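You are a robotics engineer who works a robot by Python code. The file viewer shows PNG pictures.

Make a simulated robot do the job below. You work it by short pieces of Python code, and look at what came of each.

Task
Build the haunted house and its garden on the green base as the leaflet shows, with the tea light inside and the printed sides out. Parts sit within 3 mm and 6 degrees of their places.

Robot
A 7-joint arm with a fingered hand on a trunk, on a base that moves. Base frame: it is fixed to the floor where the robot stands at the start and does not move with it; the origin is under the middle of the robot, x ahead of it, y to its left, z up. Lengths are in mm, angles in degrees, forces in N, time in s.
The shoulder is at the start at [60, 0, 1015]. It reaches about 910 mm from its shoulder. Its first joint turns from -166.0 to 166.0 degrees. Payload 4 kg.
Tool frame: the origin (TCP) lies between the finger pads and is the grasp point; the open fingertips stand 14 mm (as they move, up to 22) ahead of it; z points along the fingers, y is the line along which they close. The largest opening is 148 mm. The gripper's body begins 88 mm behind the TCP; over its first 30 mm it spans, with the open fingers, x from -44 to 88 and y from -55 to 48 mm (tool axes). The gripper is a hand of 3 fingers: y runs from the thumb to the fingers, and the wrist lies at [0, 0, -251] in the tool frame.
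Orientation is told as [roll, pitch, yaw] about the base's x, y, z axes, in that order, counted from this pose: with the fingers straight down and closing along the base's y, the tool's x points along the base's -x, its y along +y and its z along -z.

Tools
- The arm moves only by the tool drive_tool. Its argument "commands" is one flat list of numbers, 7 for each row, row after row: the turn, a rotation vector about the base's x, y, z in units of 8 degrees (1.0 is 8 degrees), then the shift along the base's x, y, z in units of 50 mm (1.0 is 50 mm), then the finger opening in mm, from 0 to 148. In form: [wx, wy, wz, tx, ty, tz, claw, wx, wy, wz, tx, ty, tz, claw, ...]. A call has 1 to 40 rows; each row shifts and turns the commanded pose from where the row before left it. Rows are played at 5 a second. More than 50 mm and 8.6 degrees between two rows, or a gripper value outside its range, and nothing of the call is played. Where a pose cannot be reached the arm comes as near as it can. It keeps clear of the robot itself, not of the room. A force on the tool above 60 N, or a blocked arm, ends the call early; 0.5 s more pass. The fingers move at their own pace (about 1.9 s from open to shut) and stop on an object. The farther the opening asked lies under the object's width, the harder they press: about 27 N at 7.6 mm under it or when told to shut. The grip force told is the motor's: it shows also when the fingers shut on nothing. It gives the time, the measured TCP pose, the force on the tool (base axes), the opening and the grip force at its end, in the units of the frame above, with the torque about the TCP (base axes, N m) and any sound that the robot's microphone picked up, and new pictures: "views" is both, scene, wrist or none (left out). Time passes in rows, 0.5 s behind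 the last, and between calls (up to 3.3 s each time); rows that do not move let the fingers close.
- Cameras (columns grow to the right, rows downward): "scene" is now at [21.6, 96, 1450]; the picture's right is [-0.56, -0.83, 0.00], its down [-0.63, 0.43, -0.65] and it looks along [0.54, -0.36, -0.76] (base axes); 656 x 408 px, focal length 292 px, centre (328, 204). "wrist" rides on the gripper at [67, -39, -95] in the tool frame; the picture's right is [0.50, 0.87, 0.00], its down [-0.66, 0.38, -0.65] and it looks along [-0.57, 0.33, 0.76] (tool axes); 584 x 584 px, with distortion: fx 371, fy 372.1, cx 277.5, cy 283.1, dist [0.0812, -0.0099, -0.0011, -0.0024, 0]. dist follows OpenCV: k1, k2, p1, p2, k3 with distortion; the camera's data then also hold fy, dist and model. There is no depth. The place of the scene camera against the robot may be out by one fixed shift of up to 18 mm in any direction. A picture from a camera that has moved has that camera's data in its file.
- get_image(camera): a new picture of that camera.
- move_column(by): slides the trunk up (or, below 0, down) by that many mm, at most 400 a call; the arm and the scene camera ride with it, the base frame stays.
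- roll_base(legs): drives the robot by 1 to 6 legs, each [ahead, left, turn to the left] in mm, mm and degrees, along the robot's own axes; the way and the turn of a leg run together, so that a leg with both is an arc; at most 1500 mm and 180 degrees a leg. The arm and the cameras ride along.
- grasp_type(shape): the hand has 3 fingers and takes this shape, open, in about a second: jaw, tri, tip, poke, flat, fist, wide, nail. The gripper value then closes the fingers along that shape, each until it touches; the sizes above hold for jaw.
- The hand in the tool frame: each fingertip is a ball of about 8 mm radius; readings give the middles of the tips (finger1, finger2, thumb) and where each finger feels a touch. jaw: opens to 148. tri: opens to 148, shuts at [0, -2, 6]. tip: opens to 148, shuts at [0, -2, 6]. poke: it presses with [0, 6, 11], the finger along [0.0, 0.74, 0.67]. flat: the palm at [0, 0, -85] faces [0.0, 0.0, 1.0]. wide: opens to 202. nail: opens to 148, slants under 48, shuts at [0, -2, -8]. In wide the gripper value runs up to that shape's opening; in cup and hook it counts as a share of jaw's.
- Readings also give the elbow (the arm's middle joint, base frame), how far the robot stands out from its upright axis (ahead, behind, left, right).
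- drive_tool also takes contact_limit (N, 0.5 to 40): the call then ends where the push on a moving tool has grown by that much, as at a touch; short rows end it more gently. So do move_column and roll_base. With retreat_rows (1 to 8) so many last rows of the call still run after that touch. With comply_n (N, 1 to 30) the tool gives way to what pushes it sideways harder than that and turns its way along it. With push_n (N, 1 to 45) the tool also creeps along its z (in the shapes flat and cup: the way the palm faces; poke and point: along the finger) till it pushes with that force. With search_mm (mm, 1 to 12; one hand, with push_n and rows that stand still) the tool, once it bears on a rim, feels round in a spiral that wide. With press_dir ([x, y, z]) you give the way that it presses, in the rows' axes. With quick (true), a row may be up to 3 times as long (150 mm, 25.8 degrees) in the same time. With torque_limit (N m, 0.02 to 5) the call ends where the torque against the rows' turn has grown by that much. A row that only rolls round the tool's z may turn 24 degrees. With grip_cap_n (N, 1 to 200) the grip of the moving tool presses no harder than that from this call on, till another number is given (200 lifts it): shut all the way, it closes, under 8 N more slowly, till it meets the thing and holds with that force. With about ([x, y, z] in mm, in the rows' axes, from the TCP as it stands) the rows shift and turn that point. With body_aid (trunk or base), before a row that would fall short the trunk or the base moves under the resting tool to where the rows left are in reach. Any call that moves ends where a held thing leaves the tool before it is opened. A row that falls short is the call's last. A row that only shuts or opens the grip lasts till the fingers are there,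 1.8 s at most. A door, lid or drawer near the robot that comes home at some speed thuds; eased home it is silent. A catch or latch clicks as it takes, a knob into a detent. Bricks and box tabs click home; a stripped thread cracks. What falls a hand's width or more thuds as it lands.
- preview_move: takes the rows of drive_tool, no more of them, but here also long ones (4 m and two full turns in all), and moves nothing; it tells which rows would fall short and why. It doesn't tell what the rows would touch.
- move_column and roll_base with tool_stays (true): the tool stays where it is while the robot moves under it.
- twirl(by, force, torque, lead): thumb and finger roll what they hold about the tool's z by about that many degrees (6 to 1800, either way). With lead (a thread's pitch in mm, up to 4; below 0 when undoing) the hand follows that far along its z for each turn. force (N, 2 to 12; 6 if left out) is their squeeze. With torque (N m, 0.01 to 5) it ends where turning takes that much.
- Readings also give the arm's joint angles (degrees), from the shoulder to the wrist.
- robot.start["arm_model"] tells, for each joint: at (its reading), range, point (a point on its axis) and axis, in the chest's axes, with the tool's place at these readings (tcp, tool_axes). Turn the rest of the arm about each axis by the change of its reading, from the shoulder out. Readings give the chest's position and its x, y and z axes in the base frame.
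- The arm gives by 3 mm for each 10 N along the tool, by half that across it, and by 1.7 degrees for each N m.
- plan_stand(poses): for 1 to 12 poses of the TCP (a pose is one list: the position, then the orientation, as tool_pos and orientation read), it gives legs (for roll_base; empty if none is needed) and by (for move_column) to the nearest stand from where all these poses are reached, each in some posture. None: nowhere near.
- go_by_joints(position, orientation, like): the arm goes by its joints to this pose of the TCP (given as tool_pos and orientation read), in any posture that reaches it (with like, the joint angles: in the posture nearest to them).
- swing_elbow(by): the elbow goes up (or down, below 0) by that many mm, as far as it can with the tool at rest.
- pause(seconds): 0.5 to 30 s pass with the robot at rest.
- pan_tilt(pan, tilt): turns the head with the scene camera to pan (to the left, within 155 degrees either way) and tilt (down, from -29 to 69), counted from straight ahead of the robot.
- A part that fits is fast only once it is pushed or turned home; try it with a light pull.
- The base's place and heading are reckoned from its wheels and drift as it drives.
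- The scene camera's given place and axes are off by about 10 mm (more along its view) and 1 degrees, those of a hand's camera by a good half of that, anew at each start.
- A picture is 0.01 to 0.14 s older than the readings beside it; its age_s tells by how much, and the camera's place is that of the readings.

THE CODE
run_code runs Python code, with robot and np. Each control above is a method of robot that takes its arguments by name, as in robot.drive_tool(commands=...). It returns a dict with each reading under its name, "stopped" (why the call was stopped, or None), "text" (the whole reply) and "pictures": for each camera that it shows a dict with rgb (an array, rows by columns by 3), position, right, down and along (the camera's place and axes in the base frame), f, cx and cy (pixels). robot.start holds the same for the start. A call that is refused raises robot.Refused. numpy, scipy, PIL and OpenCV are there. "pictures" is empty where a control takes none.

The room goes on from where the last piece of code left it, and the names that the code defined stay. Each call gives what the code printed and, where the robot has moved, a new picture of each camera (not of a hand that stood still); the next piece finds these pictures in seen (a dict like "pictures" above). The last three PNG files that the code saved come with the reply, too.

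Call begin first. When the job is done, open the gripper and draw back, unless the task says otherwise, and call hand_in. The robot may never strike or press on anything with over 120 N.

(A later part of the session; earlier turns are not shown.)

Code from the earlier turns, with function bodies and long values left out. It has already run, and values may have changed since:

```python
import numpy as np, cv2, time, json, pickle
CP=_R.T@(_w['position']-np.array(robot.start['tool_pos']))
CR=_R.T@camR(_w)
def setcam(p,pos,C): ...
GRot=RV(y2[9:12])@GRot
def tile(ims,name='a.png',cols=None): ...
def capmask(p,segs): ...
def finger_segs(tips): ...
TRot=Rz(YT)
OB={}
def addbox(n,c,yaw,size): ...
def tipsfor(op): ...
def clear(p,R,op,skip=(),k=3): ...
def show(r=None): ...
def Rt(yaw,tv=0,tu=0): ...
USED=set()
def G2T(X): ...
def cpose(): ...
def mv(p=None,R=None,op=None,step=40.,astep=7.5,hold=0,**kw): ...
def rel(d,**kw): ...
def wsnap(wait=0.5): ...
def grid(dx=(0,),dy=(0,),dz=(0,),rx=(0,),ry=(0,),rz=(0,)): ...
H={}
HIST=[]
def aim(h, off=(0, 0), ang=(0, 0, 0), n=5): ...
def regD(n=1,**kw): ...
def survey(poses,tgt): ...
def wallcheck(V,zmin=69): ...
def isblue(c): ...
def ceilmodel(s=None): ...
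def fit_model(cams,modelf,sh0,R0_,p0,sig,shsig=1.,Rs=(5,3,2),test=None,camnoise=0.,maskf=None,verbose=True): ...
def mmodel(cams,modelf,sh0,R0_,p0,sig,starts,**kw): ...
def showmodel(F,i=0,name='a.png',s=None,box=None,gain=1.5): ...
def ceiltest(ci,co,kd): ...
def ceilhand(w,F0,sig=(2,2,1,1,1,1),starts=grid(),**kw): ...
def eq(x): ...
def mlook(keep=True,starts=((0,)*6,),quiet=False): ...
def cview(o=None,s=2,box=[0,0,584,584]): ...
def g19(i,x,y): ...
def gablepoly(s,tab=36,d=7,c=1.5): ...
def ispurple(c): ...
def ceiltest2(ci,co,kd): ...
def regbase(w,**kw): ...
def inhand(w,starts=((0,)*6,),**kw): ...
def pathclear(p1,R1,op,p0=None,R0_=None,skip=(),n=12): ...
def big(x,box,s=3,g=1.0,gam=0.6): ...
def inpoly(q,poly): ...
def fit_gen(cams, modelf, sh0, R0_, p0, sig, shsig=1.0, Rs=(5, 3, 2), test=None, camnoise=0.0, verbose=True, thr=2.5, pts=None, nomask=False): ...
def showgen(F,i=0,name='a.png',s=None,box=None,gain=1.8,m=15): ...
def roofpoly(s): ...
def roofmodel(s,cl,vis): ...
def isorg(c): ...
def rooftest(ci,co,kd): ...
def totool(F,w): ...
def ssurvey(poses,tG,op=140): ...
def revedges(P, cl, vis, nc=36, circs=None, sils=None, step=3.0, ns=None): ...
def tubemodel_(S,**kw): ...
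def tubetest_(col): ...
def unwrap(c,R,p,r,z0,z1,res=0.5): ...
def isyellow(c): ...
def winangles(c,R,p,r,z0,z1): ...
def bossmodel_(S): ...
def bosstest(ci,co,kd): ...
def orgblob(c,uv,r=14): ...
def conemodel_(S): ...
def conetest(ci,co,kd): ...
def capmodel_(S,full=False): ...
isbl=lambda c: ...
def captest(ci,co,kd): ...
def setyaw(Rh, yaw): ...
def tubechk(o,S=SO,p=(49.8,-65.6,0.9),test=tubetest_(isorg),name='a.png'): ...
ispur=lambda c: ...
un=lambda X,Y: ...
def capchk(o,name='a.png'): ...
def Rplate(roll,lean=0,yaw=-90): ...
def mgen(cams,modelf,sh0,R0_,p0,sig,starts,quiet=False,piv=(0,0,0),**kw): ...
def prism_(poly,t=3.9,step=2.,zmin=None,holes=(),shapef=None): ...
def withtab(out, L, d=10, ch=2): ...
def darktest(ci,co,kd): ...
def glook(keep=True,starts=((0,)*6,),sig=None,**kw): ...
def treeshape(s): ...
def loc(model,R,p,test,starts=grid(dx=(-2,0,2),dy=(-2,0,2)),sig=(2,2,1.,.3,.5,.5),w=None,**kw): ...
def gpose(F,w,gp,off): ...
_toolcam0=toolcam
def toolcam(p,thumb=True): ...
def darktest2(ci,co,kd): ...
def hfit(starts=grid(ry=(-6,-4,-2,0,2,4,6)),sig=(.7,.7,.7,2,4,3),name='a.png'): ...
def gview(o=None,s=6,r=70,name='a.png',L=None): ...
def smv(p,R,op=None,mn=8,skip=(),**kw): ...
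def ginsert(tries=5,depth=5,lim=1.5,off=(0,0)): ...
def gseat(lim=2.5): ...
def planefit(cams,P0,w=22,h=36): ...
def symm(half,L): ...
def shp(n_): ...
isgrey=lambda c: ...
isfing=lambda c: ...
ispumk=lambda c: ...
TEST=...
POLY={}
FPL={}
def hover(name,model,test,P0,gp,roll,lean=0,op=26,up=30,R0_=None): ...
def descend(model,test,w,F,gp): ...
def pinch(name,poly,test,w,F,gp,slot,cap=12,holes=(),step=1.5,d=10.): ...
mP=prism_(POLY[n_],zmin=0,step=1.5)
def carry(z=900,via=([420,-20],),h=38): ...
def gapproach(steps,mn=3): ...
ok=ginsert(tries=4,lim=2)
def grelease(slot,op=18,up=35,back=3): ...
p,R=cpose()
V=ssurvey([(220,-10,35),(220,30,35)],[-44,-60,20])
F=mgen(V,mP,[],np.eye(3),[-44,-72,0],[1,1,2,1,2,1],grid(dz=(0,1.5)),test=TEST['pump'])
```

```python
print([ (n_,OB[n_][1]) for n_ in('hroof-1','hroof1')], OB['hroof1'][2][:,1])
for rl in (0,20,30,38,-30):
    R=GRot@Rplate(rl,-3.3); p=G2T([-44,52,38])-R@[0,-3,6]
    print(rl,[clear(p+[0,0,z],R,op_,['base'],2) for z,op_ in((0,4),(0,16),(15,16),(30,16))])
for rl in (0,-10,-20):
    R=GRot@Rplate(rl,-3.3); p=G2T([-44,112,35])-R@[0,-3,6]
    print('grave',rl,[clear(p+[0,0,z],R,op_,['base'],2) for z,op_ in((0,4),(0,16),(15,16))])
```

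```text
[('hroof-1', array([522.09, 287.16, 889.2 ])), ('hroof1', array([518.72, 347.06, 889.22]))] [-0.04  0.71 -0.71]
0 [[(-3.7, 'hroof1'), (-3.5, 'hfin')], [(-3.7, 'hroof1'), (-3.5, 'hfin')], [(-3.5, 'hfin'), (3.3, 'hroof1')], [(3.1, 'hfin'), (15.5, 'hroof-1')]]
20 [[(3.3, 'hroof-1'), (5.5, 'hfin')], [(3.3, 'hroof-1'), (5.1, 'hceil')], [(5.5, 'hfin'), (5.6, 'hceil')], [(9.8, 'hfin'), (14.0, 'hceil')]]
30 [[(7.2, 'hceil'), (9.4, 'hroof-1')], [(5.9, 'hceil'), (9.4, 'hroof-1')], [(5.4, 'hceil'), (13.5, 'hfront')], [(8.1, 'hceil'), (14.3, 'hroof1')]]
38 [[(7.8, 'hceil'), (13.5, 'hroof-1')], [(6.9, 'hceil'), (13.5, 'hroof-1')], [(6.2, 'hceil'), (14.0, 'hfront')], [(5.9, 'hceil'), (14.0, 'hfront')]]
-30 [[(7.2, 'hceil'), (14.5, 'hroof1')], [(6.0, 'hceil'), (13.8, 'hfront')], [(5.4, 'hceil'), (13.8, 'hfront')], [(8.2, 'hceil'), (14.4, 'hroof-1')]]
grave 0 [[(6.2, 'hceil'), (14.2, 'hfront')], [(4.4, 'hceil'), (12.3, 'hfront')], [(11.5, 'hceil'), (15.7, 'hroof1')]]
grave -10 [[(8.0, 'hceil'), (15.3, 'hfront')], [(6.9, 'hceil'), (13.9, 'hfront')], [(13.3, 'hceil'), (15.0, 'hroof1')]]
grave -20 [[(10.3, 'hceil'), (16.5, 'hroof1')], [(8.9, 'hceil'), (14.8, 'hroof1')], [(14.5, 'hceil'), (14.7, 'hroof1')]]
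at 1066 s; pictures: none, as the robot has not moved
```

```python
p,R=cpose(); smv([380,60,930],Rt(-30,0),mn=15); 
n_='cat'; gp=np.array([0,0,37.]); mP=prism_(POLY[n_],zmin=0,step=1.5)
smv([540,-120,920],Rt(-70,0),mn=15); w,F=hover(n_,mP,TEST[n_],FPL[n_]['p'],gp,33,up=36); showgen(F,0,'b.png',s=5,gain=1.5)
```

```text
clear [(21.6, 'fence2'), (22.2, 'grave'), (29.9, 'fence1')] [(7.5, 'cat'), (41.8, 'fence1'), (42.9, 'grave')]
p [ 654.05 -130.83  776.35] rot [ 0.04 -0.03 -2.17] sd [0.16 0.07 0.51 0.12 0.12 0.22] n [47] scores [43, 43, 43, 43, 43]
measured-commanded [-1.12  1.09 -0.79]
at 1078 s; pictures: scene, wrist, b.png
```

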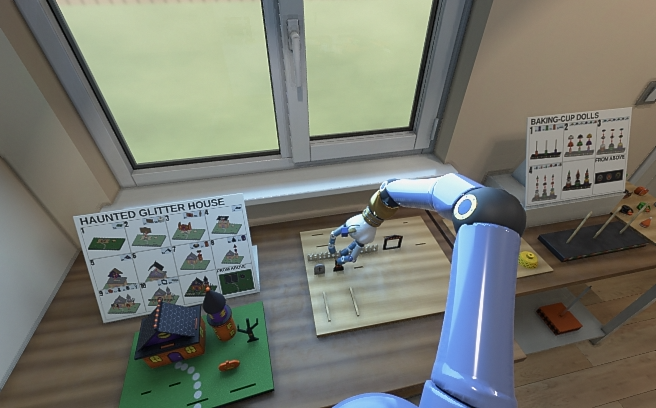

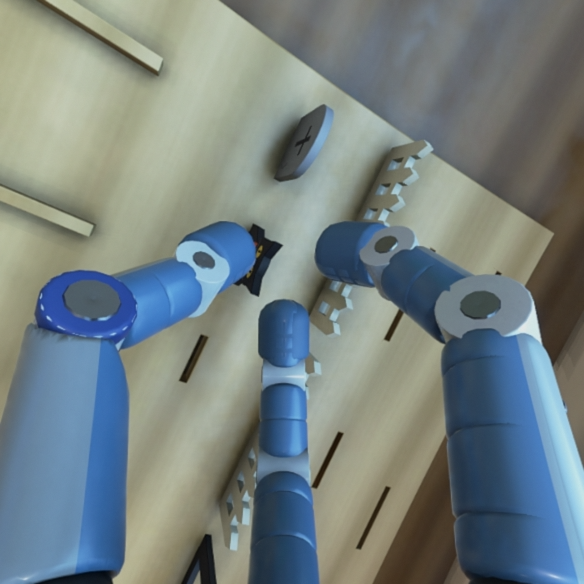

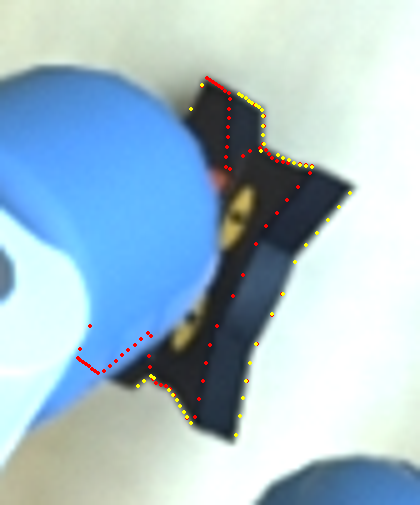

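```python
rel([0,0,30],step=15); w,F=hover(n_,mP,TEST[n_],F['p'],gp,-32,up=36); showgen(F,0,'b.png',s=5,gain=1.5)
w,F,g=descend(mP,TEST[n_],w,F,gp); Rh,ph=totool(F,w); print('tips',(tipsfor(3)-ph)@Rh); showgen(F,0,'a.png',s=5,gain=1.5)
```

```text
clear [(9.5, 'grave'), (21.5, 'fence1'), (38.6, 'fence2')] [(7.9, 'cat'), (27.9, 'grave'), (41.3, 'fence1')]
p [ 655.29 -130.3   776.5 ] rot [ 0.09  0.07 -2.23] sd [0.14 0.41 0.32 0.2  0.11 0.12] n [69] scores [67, 67, 67, 67, 67]
measured-commanded [ 0.6  -0.76 -1.74]
p [ 655.31 -129.53  775.73] rot [ 0.13  0.07 -2.21] sd [0.13 0.37 0.18 0.22 0.12 0.12] n [60] scores [58, 58, 58, 58, 58]
axis point in plate frame [ 2.26 -0.32 37.94] None
tips [[ 7.02  6.66 33.58]
 [ 7.01 -7.29 42.31]
 [-7.24 -0.33 37.93]]
at 1085 s; pictures: scene, wrist, b.png, a.png
```

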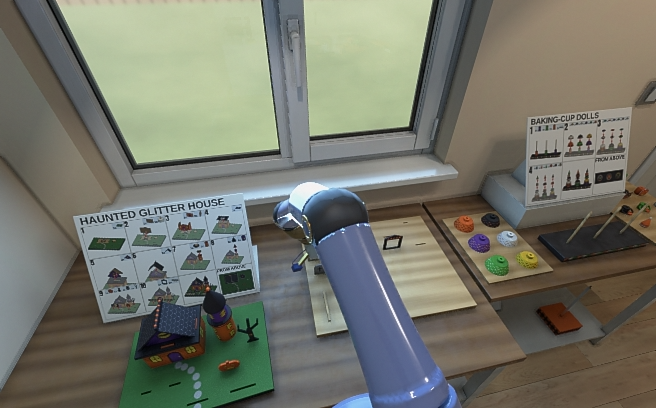

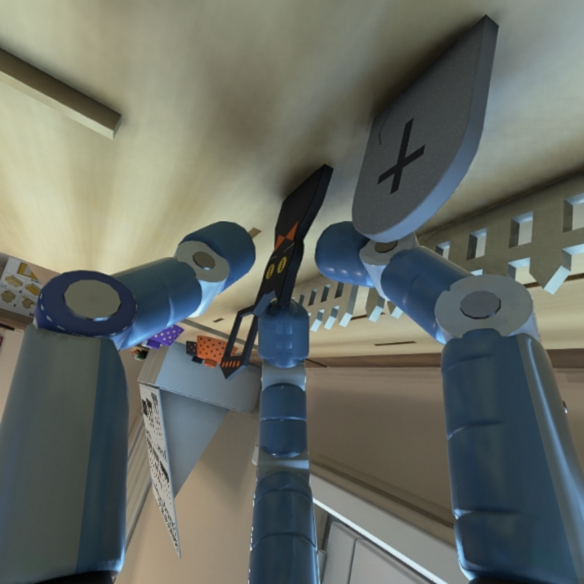

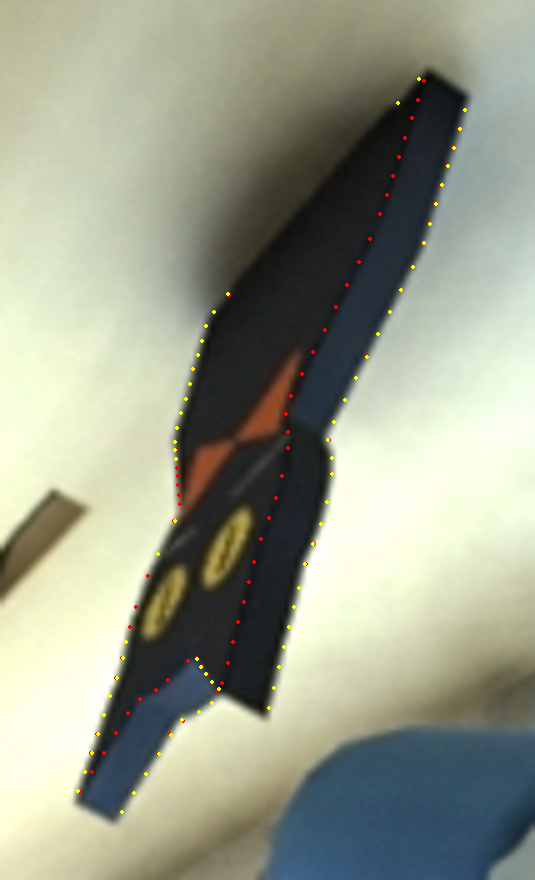

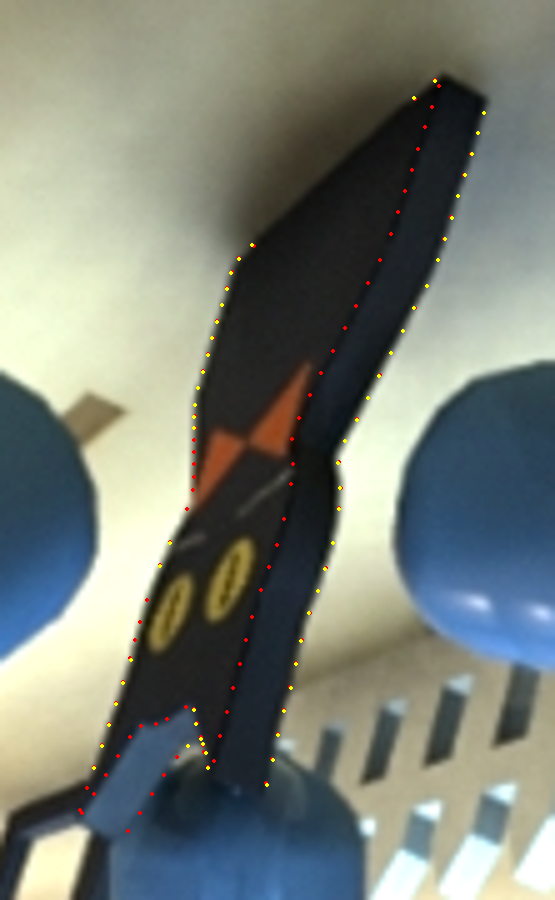

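```python
print(clear(w['tp'],w['tR'],3,['cat','tray']))
assert clear(w['tp'],w['tR'],3,['cat','tray'])[0][0]>2
F=pinch(n_,POLY[n_],TEST[n_],w,F,gp,'cat'); showgen(F,0,'a.png',s=5,gain=1.5)
```

```text
[(9.1, 'grave'), (25.4, 'fence1'), (46.2, 'fence2')]
t 1086.9 pos [ 657.15 -127.07  818.9 ] ori [  0.   -31.9  -92.26] F [-0.06  0.05  0.2 ] Tq [0.02 0.02 0.01] open 2.1 grip 12.1 stop None q [-10.5, 56.2, 1.8, 78.2, -38.1, 60.3, 37.5] ('touch', [[2.1, 2.3, 4.0], None, [0.2, -4.0, 6.8]])
t 1089.1 pos [ 657.27 -127.34  837.3 ] ori [  0.   -31.9  -92.26] F [-0.4 -0.6 -0.3] Tq [ 0.    0.   -0.01] open 2.3 grip 11.8 stop None q [-10.4, 54.3, 2.0, 78.5, -37.6, 61.6, 36.4] ('touch', [None, None, [-0.4, -3.9, 6.8]])
[[5.0, 3.6, 5.3], [-6.3, 5.5, 4.9], [-0.8, -8.9, 5.9]]
in hand: pivot [ 0.74 -2.31  5.55] rot [-0.66 -1.84  0.38] sd [0.15 0.43 0.22 0.29 0.13 0.12] sc 62 65
at 1090 s; pictures: scene, wrist, a.png
```

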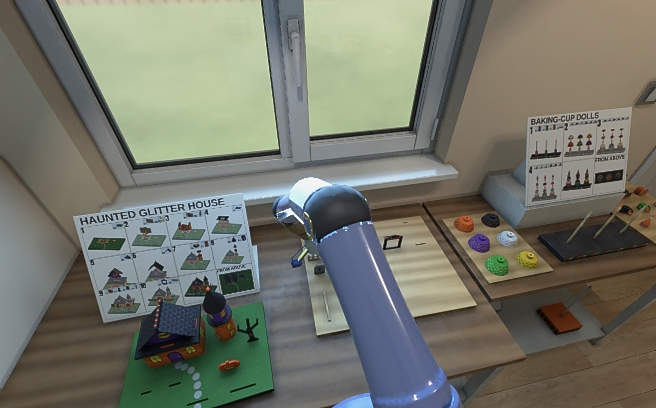

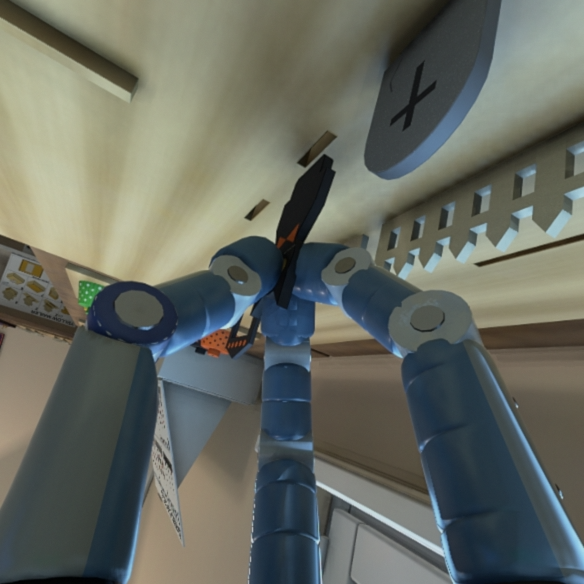

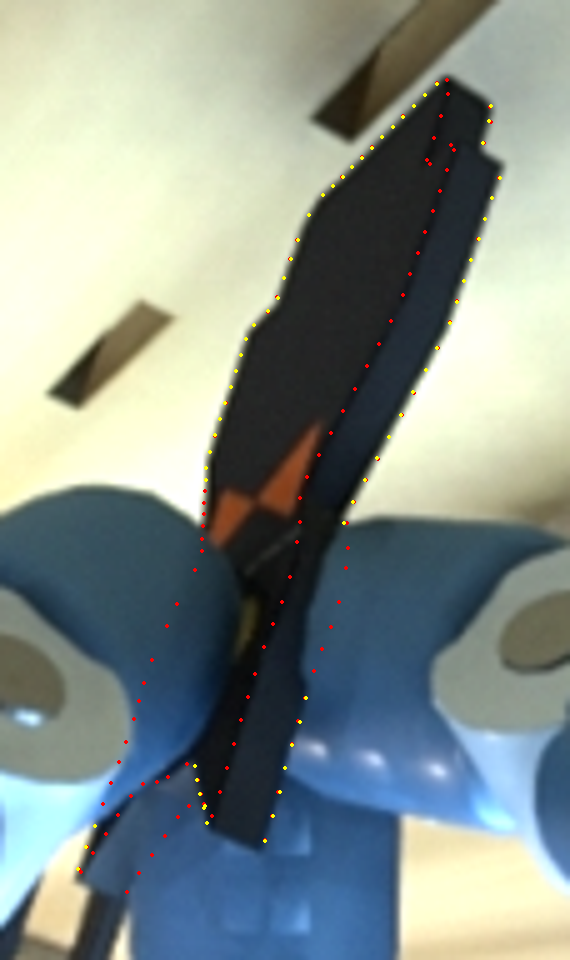

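```python
o=carry(z=900,via=([520,-110],[395,20])); gapproach([(16,(-3,0)),(7,(0,0))]); gview(r=75)
p,R=aim(-10,n=3); print(clear(p,R,4,['base']),clear(p,R,16,['base']))
```

```text
pos [-6.07 -0.65 27.21] ang [ 0.07 -0.57  0.17] D [ 1.28 -1.33 -0.87] hand [20.14 -0.77 36.93] [ 0.08 -0.42 -0.01] sc 63 nb 202 sd [0.13 0.1  0.15] F [-0.18 -0.    0.09]
pos [-3.32  1.67 15.53] ang [ 0.15 -0.1   0.15] D [ 0.88  0.15 -1.33] hand [20.17 -0.77 36.9 ] [ 0.06 -0.45 -0.03] sc 59 nb 206 sd [0.11 0.08 0.13] F [-0.34 -0.35  0.23]
pos [0.49 1.63 6.14] ang [ 0.27 -0.02  0.17] D [ 1.53  0.76 -2.02] hand [20.25 -0.82 36.78] [ 0.18 -0.37 -0.01] sc 50 nb 206 sd [0.1  0.08 0.11] F [ 0.37 -0.23  0.16]
[(9.2, 'hceil'), (17.1, 'hroof1'), (17.2, 'hfront')] [(7.9, 'hceil'), (15.4, 'hfront'), (17.1, 'hroof1')]
at 1101 s; pictures: scene, wrist, a.png
```

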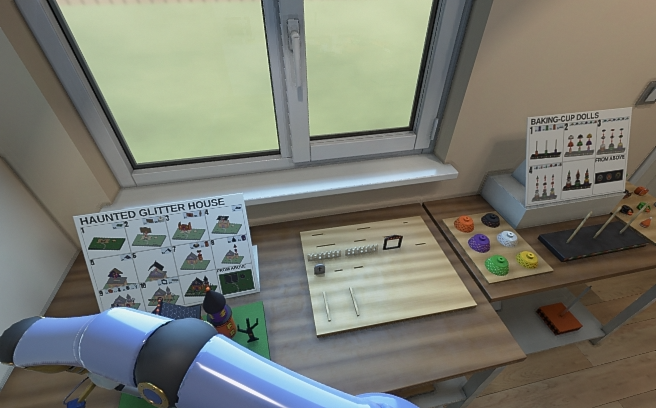

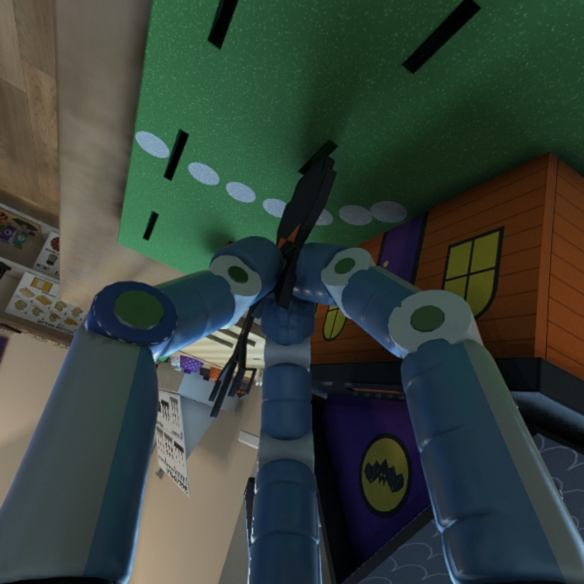

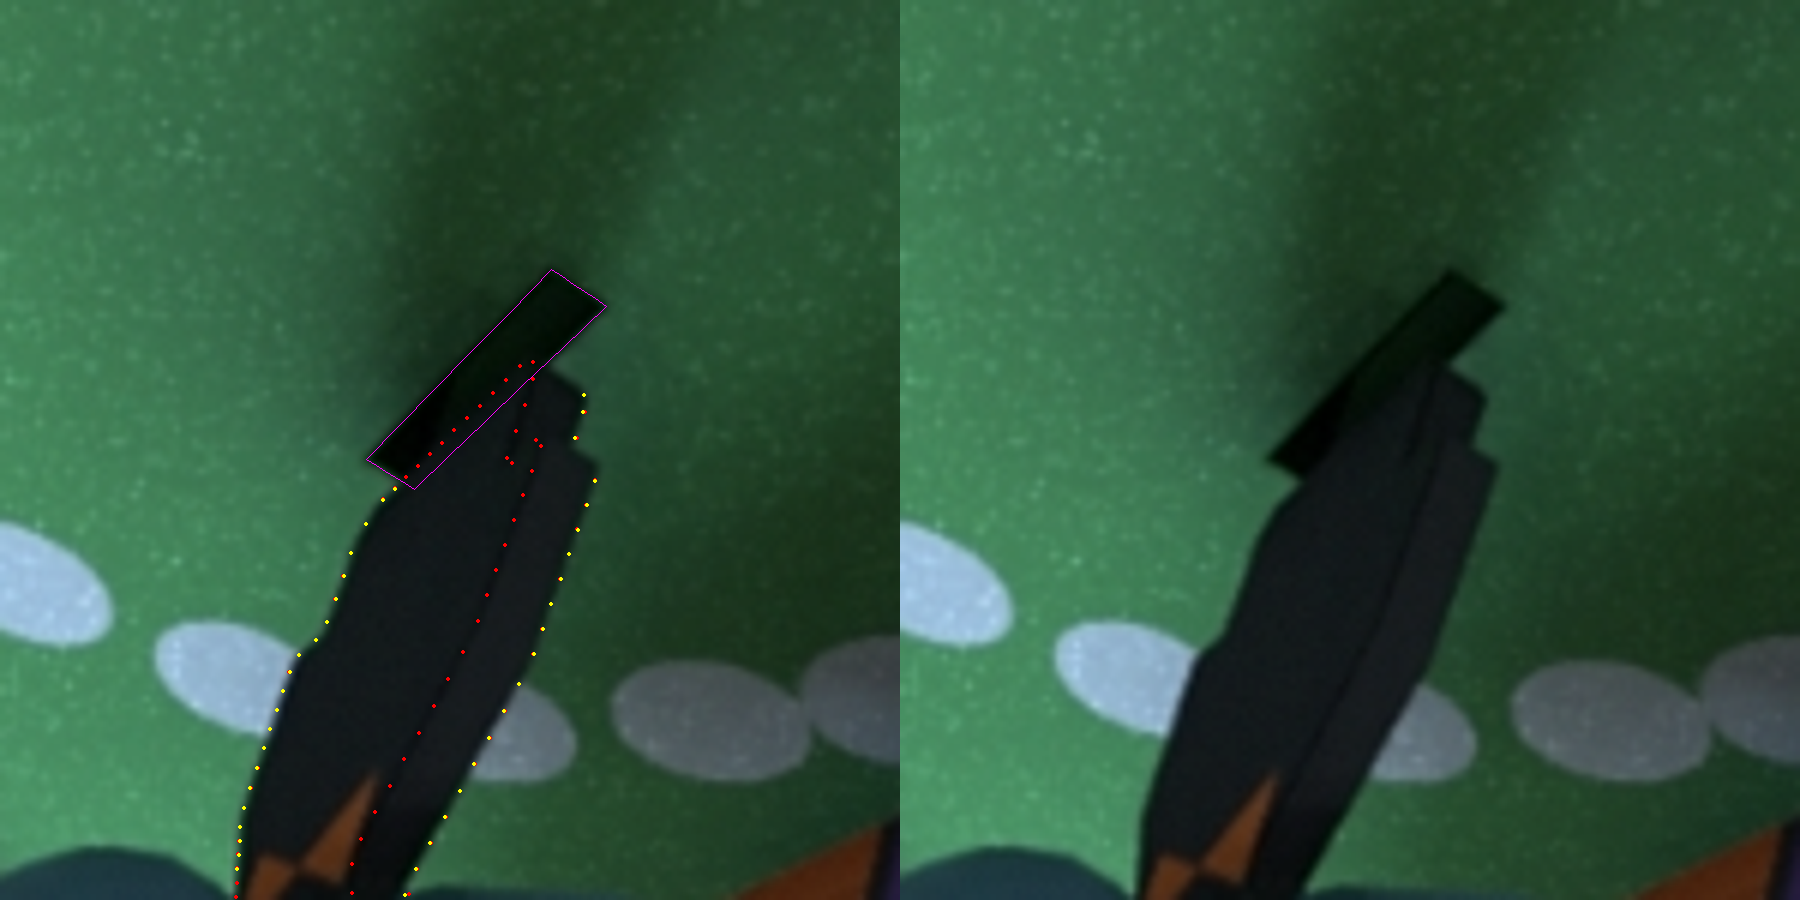

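```python
HIST[:]=HIST[-2:]
ok=ginsert(tries=4,lim=2)
if ok: print('seated',gseat())
gview(r=75)
```

```text
pos [-0.6   1.15  0.52] ang [ 1.17  0.77 -0.3 ] D [ 1.38  0.27 -2.85] hand [21.44 -1.38 36.21] [1.61 0.3  0.01] sc 50 nb 201 sd [0.1  0.08 0.11] F [-0.27  0.04  0.29]
pos [-0.3  -0.08  0.58] ang [ 0.15  0.39 -0.43] D [1.33 0.21 0.06] hand [20.59 -1.1  36.46] [ 0.51 -0.09 -0.09] sc 39 nb 195 sd [0.1  0.07 0.11] F [0.05 0.02 0.87]
blocked
pos [ 0.32 -1.3   3.85] ang [-1.41 -0.69 -0.32] D [ 0.98  0.47 -0.24] hand [20.36 -0.83 36.63] [ 0.22 -0.47  0.  ] sc 54 nb 208 sd [0.09 0.08 0.11] F [0.06 0.29 0.04]
pos [ 0.37 -1.72  0.42] ang [-1.96 -0.38 -0.55] D [ 1.25  0.4  -0.5 ] hand [20.01 -1.07 36.74] [-0.35 -0.16 -0.21] sc 43 nb 199 sd [0.09 0.07 0.11] F [0.15 0.47 1.45]
blocked
pos [0.26 0.07 2.64] ang [-0.29  0.    0.18] D [ 1.43  0.75 -0.8 ] hand [20.33 -0.82 36.62] [ 0.17 -0.46 -0.02] sc 49 nb 201 sd [0.1  0.08 0.11] F [-0.15 -0.02 -0.35]
pos [ 1.   -0.64  0.79] ang [ 0.03 -0.24 -0.01] D [ 2.18 -0.1   1.22] hand [20.45 -0.69 36.47] [ 0.43 -0.75 -0.18] sc 40 nb 201 sd [0.09 0.08 0.11] F [ 0.4  -0.2   1.68]
blocked
pos [-0.11 -1.1   3.85] ang [-0.38 -0.19  0.08] D [ 1.11 -0.21  0.6 ] hand [20.32 -0.73 36.67] [ 0.1  -0.67 -0.11] sc 51 nb 198 sd [0.1  0.08 0.11] F [0.06 0.3  0.15]
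pos [ 0.03  0.48 -2.07] ang [ 0.2   0.06 -0.06] D [1.32 0.59 2.07] hand [20.65 -0.91 36.43] [ 0.62 -0.44 -0.22] sc 39 nb 197 sd [0.09 0.07 0.11] F [ 0.07 -0.04  0.36]
blocked
at 1119 s; pictures: scene, wrist, a.png
```

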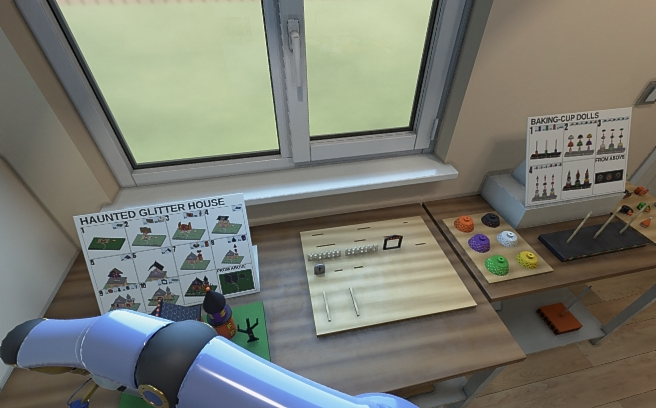

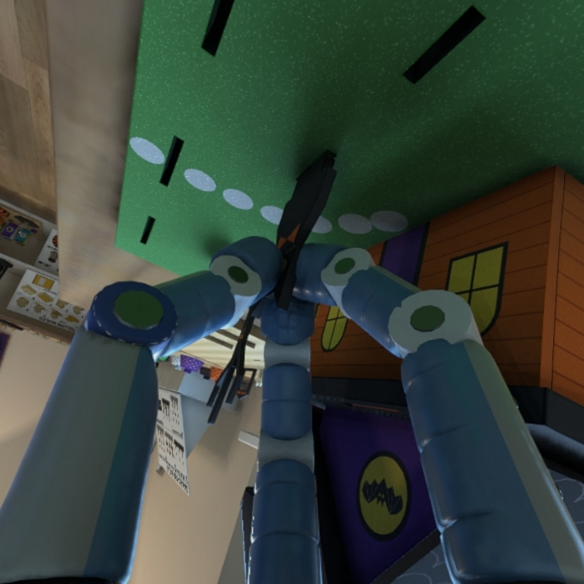

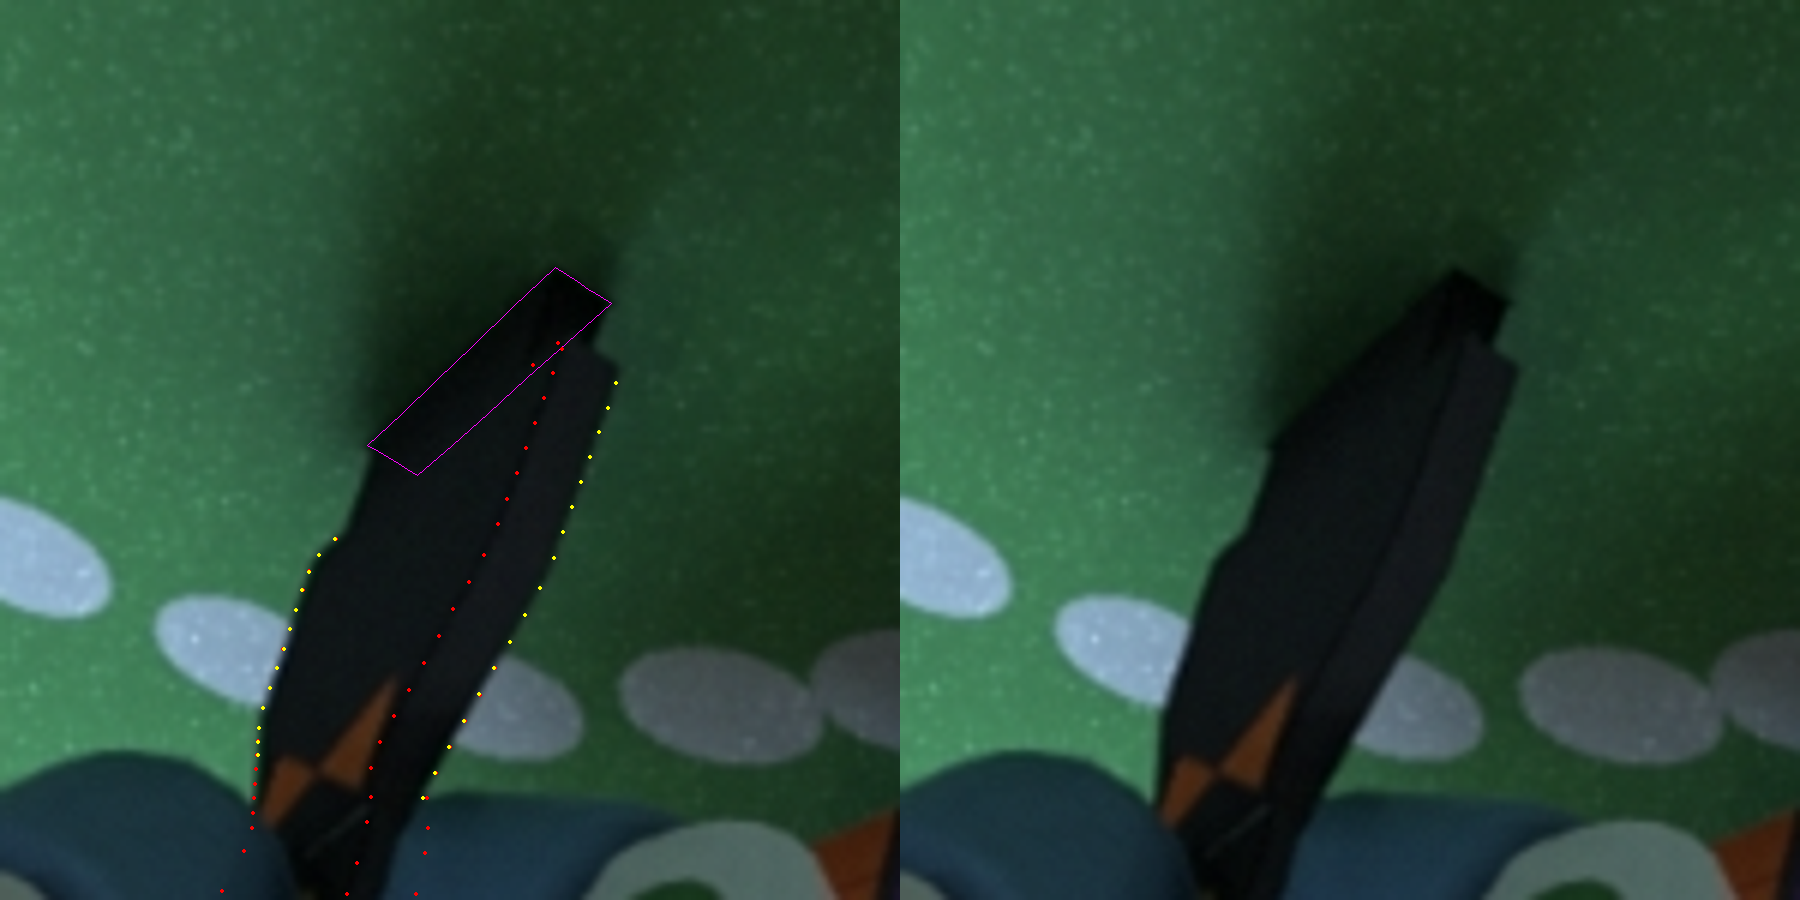

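```python
o=glook(keep=False)
for k in range(3):
    r=rel([0,0,-5],step=1,contact_limit=2); o=glook(keep=False,starts=grid(ry=(-1.5,0,1.5)))
    if o['tab'][2]<-2.5 or o['tab'][2]>-0.5: break
gview(r=75)
```

```text
pos [ 0.73 -0.47  0.5 ] ang [-0.11  0.19 -0.03] D [ 2.11 -0.07  2.11] hand [20.43 -0.97 36.53] [ 0.3  -0.32 -0.19] sc 41 nb 202 sd [0.09 0.08 0.1 ] F [ 0.19  0.36 -0.09]
pos [ 0.07  0.61 -1.4 ] ang [ 0.85  0.59 -0.11] D [ 1.81  0.14 -0.94] hand [21.01 -1.25 36.18] [ 1.22  0.05 -0.27] sc 39 nb 200 sd [0.09 0.08 0.1 ] F [-0.05  0.14 -0.72]
pos [ 0.23  0.26 -6.43] ang [ 1.03 -0.07 -0.11] D [ 1.42 -0.34 -1.03] hand [21.07 -0.84 36.06] [ 1.41 -0.56 -0.26] sc 37 nb 194 sd [0.09 0.09 0.09] F [-0.01  0.55 -0.11]
at 1123 s; pictures: scene, wrist, a.png
```

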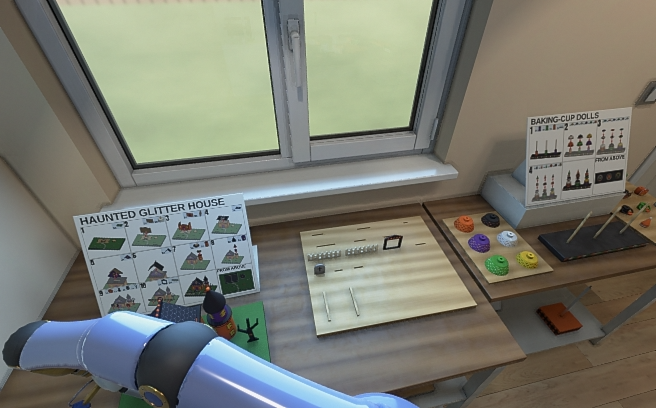

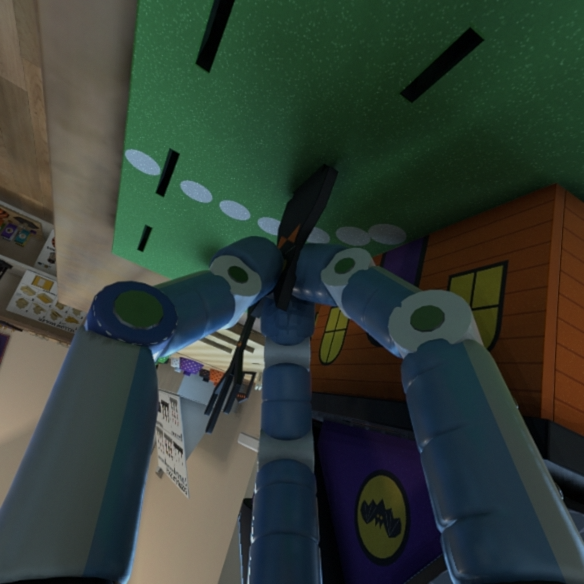

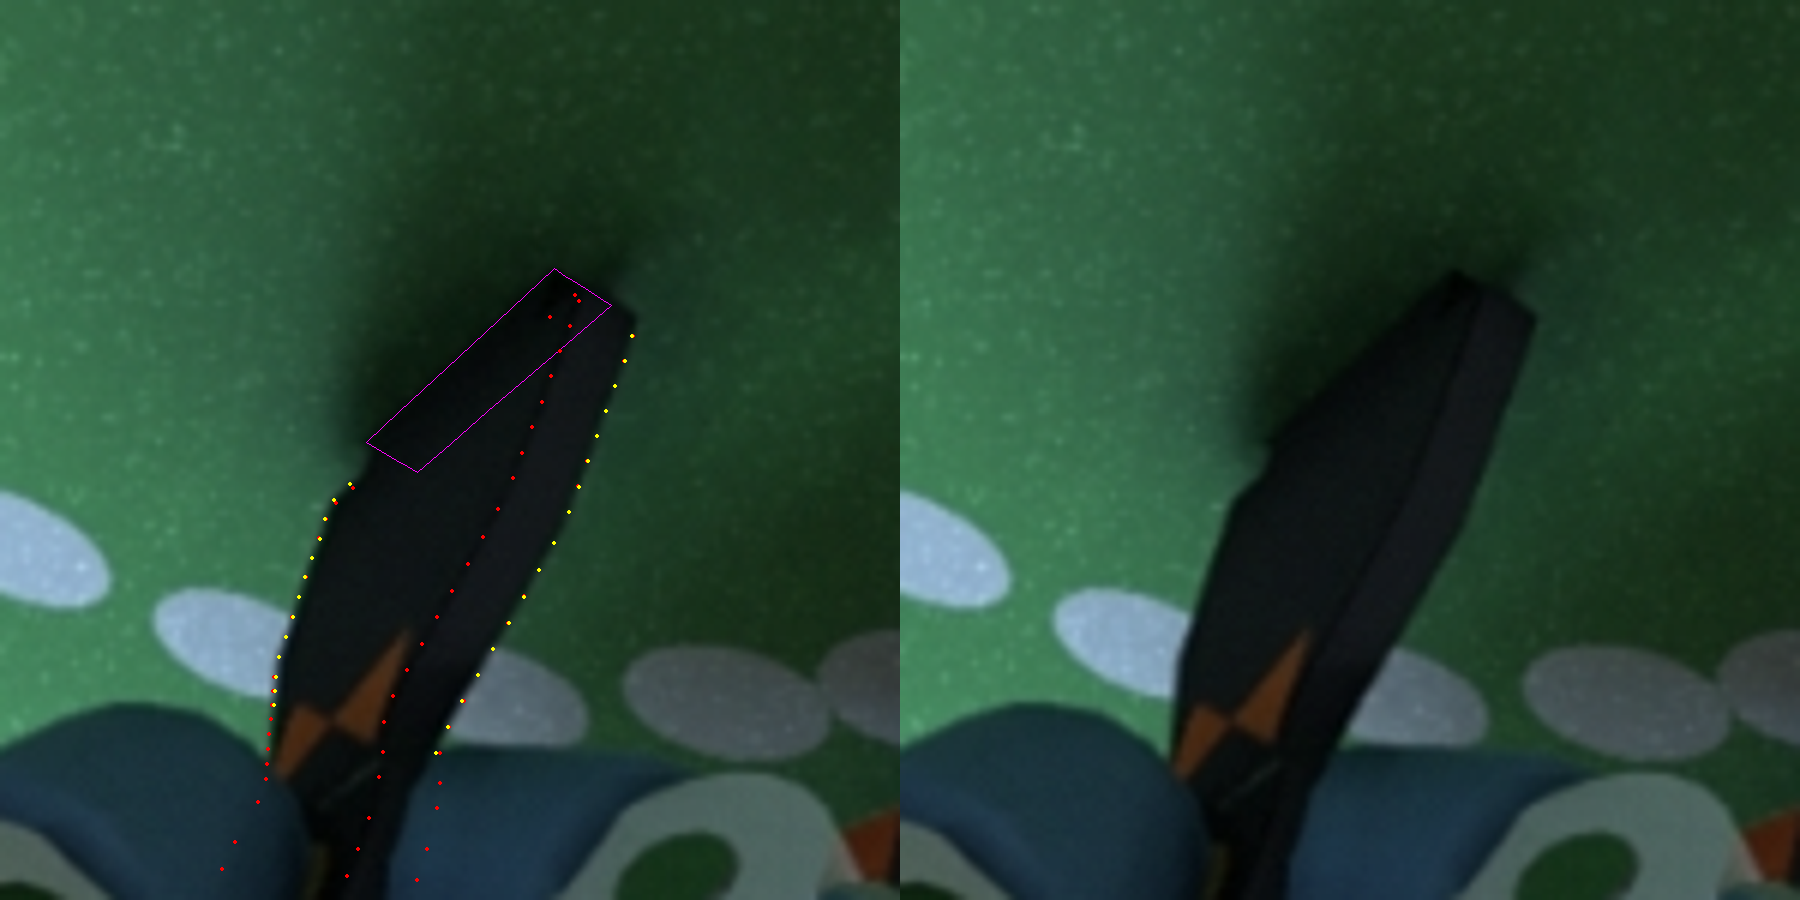

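```python
print(gseat()); o=H['last']; p=G2T(o['c']['tp']); R=GRot@o['c']['tR']; ax=-R[:,2]
print([clear(p+ax*s,R,18,['base'],1) for s in (0,10,20,30,40)])
rel([0,0,0.3]); rel([0,0,0],op=18,hold=3); USED.add('cat'); r=rel(ax*38,step=6,contact_limit=2.5,hold=1); show(); H.pop('poly')
addbox('catG',G2T([-44,52,0]),3.22,[4,34,53])
w=wsnap(); c=regbase(w); c['_m']=capmask(setcam(w,CP,CR),finger_segs(np.array(w['tips'])[[2]]))
F=mgen([c],mP,[],np.eye(3),[-44,52,0],[1,.5,2,1,2,1],grid(dz=(0,1.5)),test=TEST['cat']); showgen(F,0,'a.png',s=6,gain=1.6)
```

```text
pos [-0.06  0.45 -8.92] ang [ 1.1   0.22 -0.08] D [ 1.32 -0.27 -0.2 ] hand [21.17 -1.   35.91] [ 1.56 -0.27 -0.25] sc 41 nb 198 sd [0.09 0.07 0.09] F [-0.15  0.71  1.68]
True
[[(6.8, 'hceil')], [(6.4, 'hceil')], [(6.5, 'hceil')], [(9.1, 'hceil')], [(11.7, 'hceil')]]
t 1129.6 pos [429.59 337.38 855.3 ] ori [ -2.6  -31.7  -85.76] F [0.12 0.48 0.1 ] Tq [ 0.02 -0.    0.02] open 17.6 grip 0.0 stop None q [-57.9, 76.8, 14.1, 29.0, -27.2, 104.0, 61.4]
reg [ 1.1  -0.45 -0.81  0.01  0.02  0.04] sd [0.11 0.1  0.14 0.04 0.04 0.01] n [96, 78, 0, 38] med 0.09
p [-44.1   52.23   0.49] rot [0.12 0.06 0.61] sd [0.12 0.42 0.34 0.41 0.16 0.13] n [62] scores [60, 60]
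at 1130 s; pictures: scene, wrist, a.png
```

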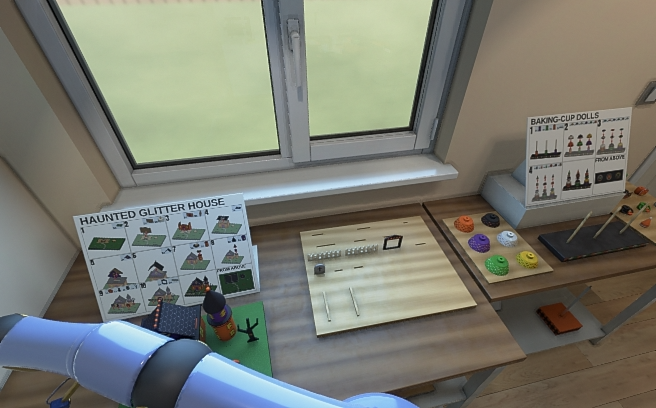

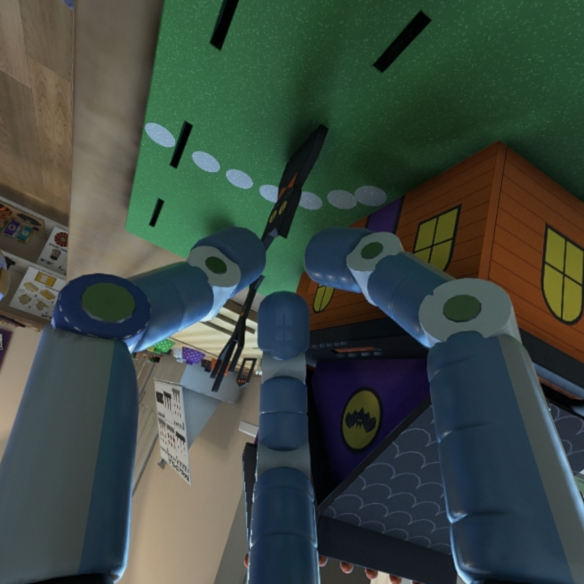

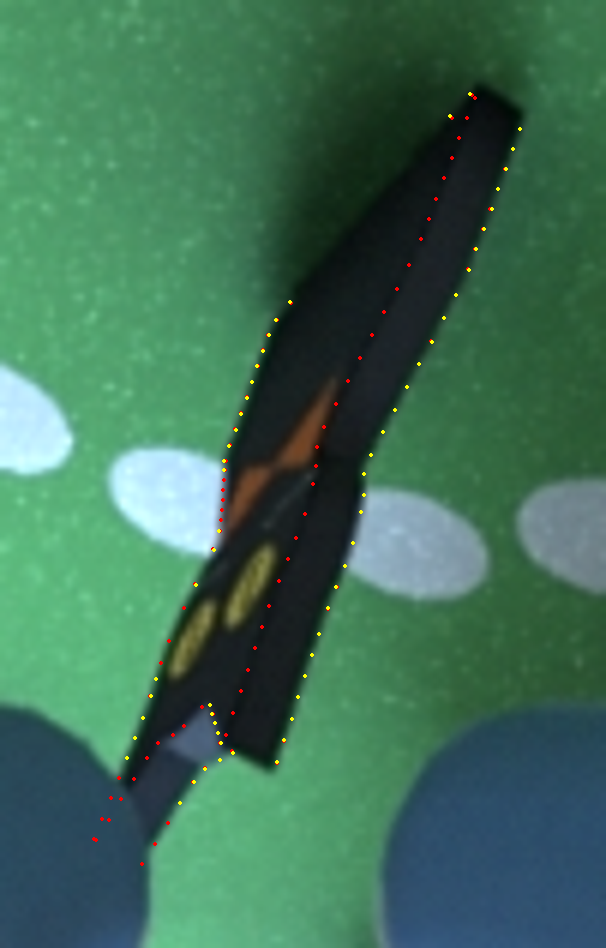

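```python
p,R=cpose(); smv(p+[-35,0,15],R,mn=6,step=12); smv([385,200,910],TRot@Rplate(-15),mn=15); smv([400,0,910],TRot@Rplate(-15),mn=15)
n_='grave'; gp=np.array([0,0,33.]); mP=prism_(POLY[n_],zmin=0,step=1.5)
w,F=hover(n_,mP,TEST[n_],FPL[n_]['p'],gp,-15,up=32); showgen(F,0,'b.png',s=5,gain=1.3)
w,F,g=descend(mP,TEST[n_],w,F,gp); Rh,ph=totool(F,w); print('tips',(tipsfor(3)-ph)@Rh); showgen(F,0,'a.png',s=5,gain=1.3)
```

```text
clear [(29.0, 'fence1'), (48.2, 'rail1'), (76.9, 'fence2')] [(13.5, 'grave'), (40.5, 'fence1'), (68.9, 'rail1')]
p [657.56 -69.61 776.48] rot [ 0.05  0.02 -2.17] sd [0.16 0.39 0.42 0.27 0.12 0.13] n [48] scores [46, 46, 45, 45, 45]
measured-commanded [ 1.06 -0.8  -2.38]
p [656.62 -70.19 775.66] rot [ 0.08  0.01 -2.17] sd [0.15 0.45 0.35 0.26 0.13 0.13] n [46] scores [44, 44, 44, 43, 43]
axis point in plate frame [ 3.15  1.17 35.79] None
tips [[ 7.91  9.11 33.64]
 [ 7.9  -6.78 37.94]
 [-6.35  1.17 35.78]]
at 1143 s; pictures: scene, wrist, b.png, a.png
```

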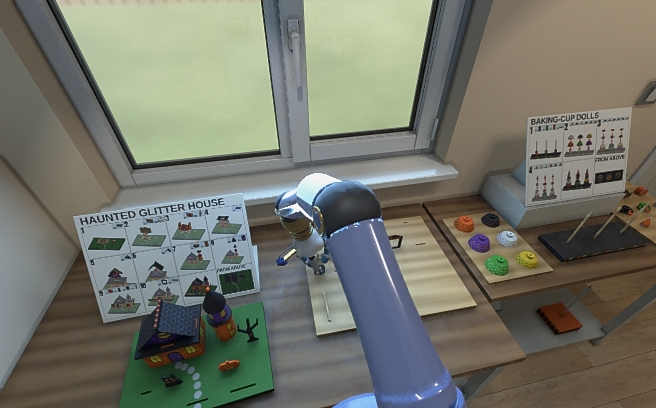

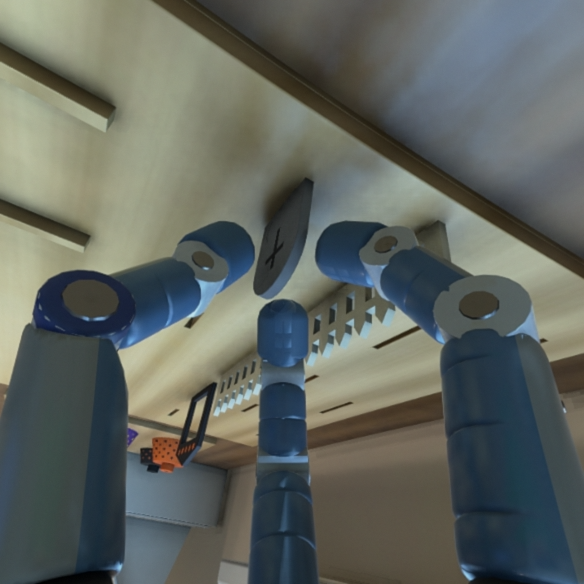

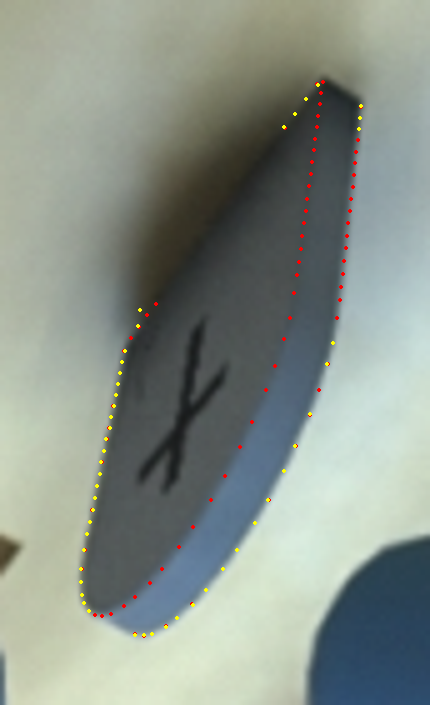

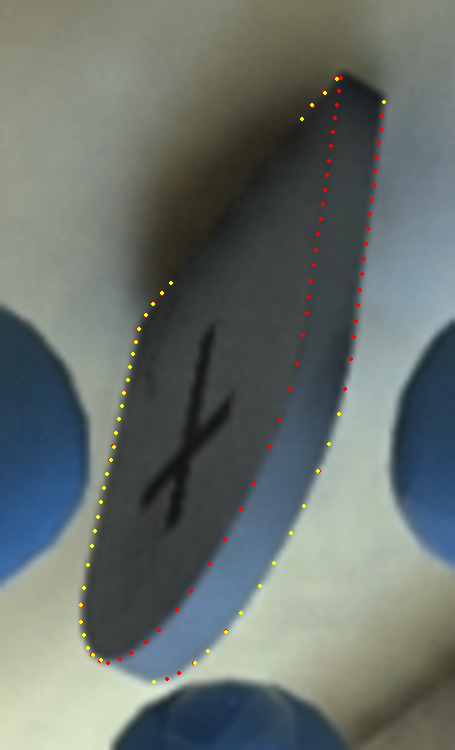

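```python
TEST['grave']=lambda ci,co,kd:(kd==0)&(ci[:,0]<ci[:,2]*1.13+2)&(ci[:,1]<ci[:,2]*1.2+2)&~isfing(ci)&((co[:,1]>co[:,2]*1.15)&(co[:,1]>co[:,0]*1.3)|(co[:,0]>co[:,2]*1.1)|(co.sum(1)>1.4*ci.sum(1)))
rel([0,-0.5,-2.3],step=2,hold=1); w=wsnap(); w['_m']=_toolcam0(w)['_m']; w,F=loc(mP,F['R'],F['p'],TEST[n_],starts=grid(dx=(-1,0,1)),w=w); Rh,ph=totool(F,w); print(Rh.T@([0,0,6]-ph))
F=pinch(n_,POLY[n_],TEST[n_],w,F,gp,'grave'); showgen(F,0,'b.png',s=5,gain=1.5)
o=carry(z=905,via=([520,-80],[395,20],[385,250])); gapproach([(16,(-3,0)),(7,(0,0))]); gview(r=75)
p,R=aim(-10,n=3); print(clear(p,R,4,['base']),clear(p,R,18,['base']))
```

```text
p [657.09 -69.62 776.01] rot [ 0.11 -0.02 -2.15] sd [0.13 0.32 0.27 0.25 0.11 0.12] n [61] scores [59, 59, 59]
[ 3.04  0.37 33.86]
t 1145.8 pos [659.68 -68.74 816.1 ] ori [  0.   -15.   -92.16] F [-0.21 -0.14 -0.08] Tq [-0.01 -0.01  0.01] open 2.1 grip 11.6 stop None q [-7.3, 53.4, 5.6, 79.0, -23.9, 53.8, 28.3] ('touch', [[4.2, 2.7, 5.7], [-3.0, 1.9, 5.1], [-0.6, -4.9, 5.9]])
t 1148.0 pos [658.97 -68.06 832.5 ] ori [  0.1  -15.   -92.16] F [-0.17  0.15  0.  ] Tq [-0.   -0.02 -0.03] open 3.1 grip 11.9 stop None q [-7.2, 51.4, 5.8, 79.5, -23.5, 55.2, 27.7] ('touch', [[3.4, 0.0, 4.9], [-4.0, 0.1, 5.1], [-0.3, -4.7, 6.2]])
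[[5.9, 2.9, 4.7], [-6.1, 4.4, 4.8], [0.1, -9.4, 5.8]]
in hand: pivot [-0.16 -3.25  6.55] rot [-0.72 -2.87  0.25] sd [0.23 0.46 0.58 0.72 0.35 0.21] sc 35 39
pos [-8.34 -0.27 28.47] ang [-0.23  0.27 -0.83] D [-0.02 -0.41  0.34] hand [ 7.59 -1.86 38.47] [-0.46  0.15 -0.84] sc 31 nb 183 sd [0.17 0.1  0.16] F [-0.11 -0.13  0.01]
pos [-2.7  -0.02 16.42] ang [0.08 0.08 0.49] D [ 0.13 -0.5   0.66] hand [ 7.63 -1.89 38.35] [-0.39  0.48 -0.54] sc 34 nb 181 sd [0.13 0.09 0.15] F [ 0.22  0.21 -0.31]
pos [ 0.95 -0.92  7.3 ] ang [-0.02 -0.06 -0.12] D [ 1.03 -1.33  0.78] hand [ 7.56 -1.83 38.35] [-0.44  0.29 -0.65] sc 34 nb 172 sd [0.13 0.08 0.16] F [ 0.14  0.12 -0.03]
[(8.5, 'hceil'), (15.9, 'hfront'), (17.5, 'hroof1')] [(7.4, 'hceil'), (14.3, 'hfront'), (15.6, 'hroof1')]
at 1161 s; pictures: scene, wrist, b.png, a.png
```

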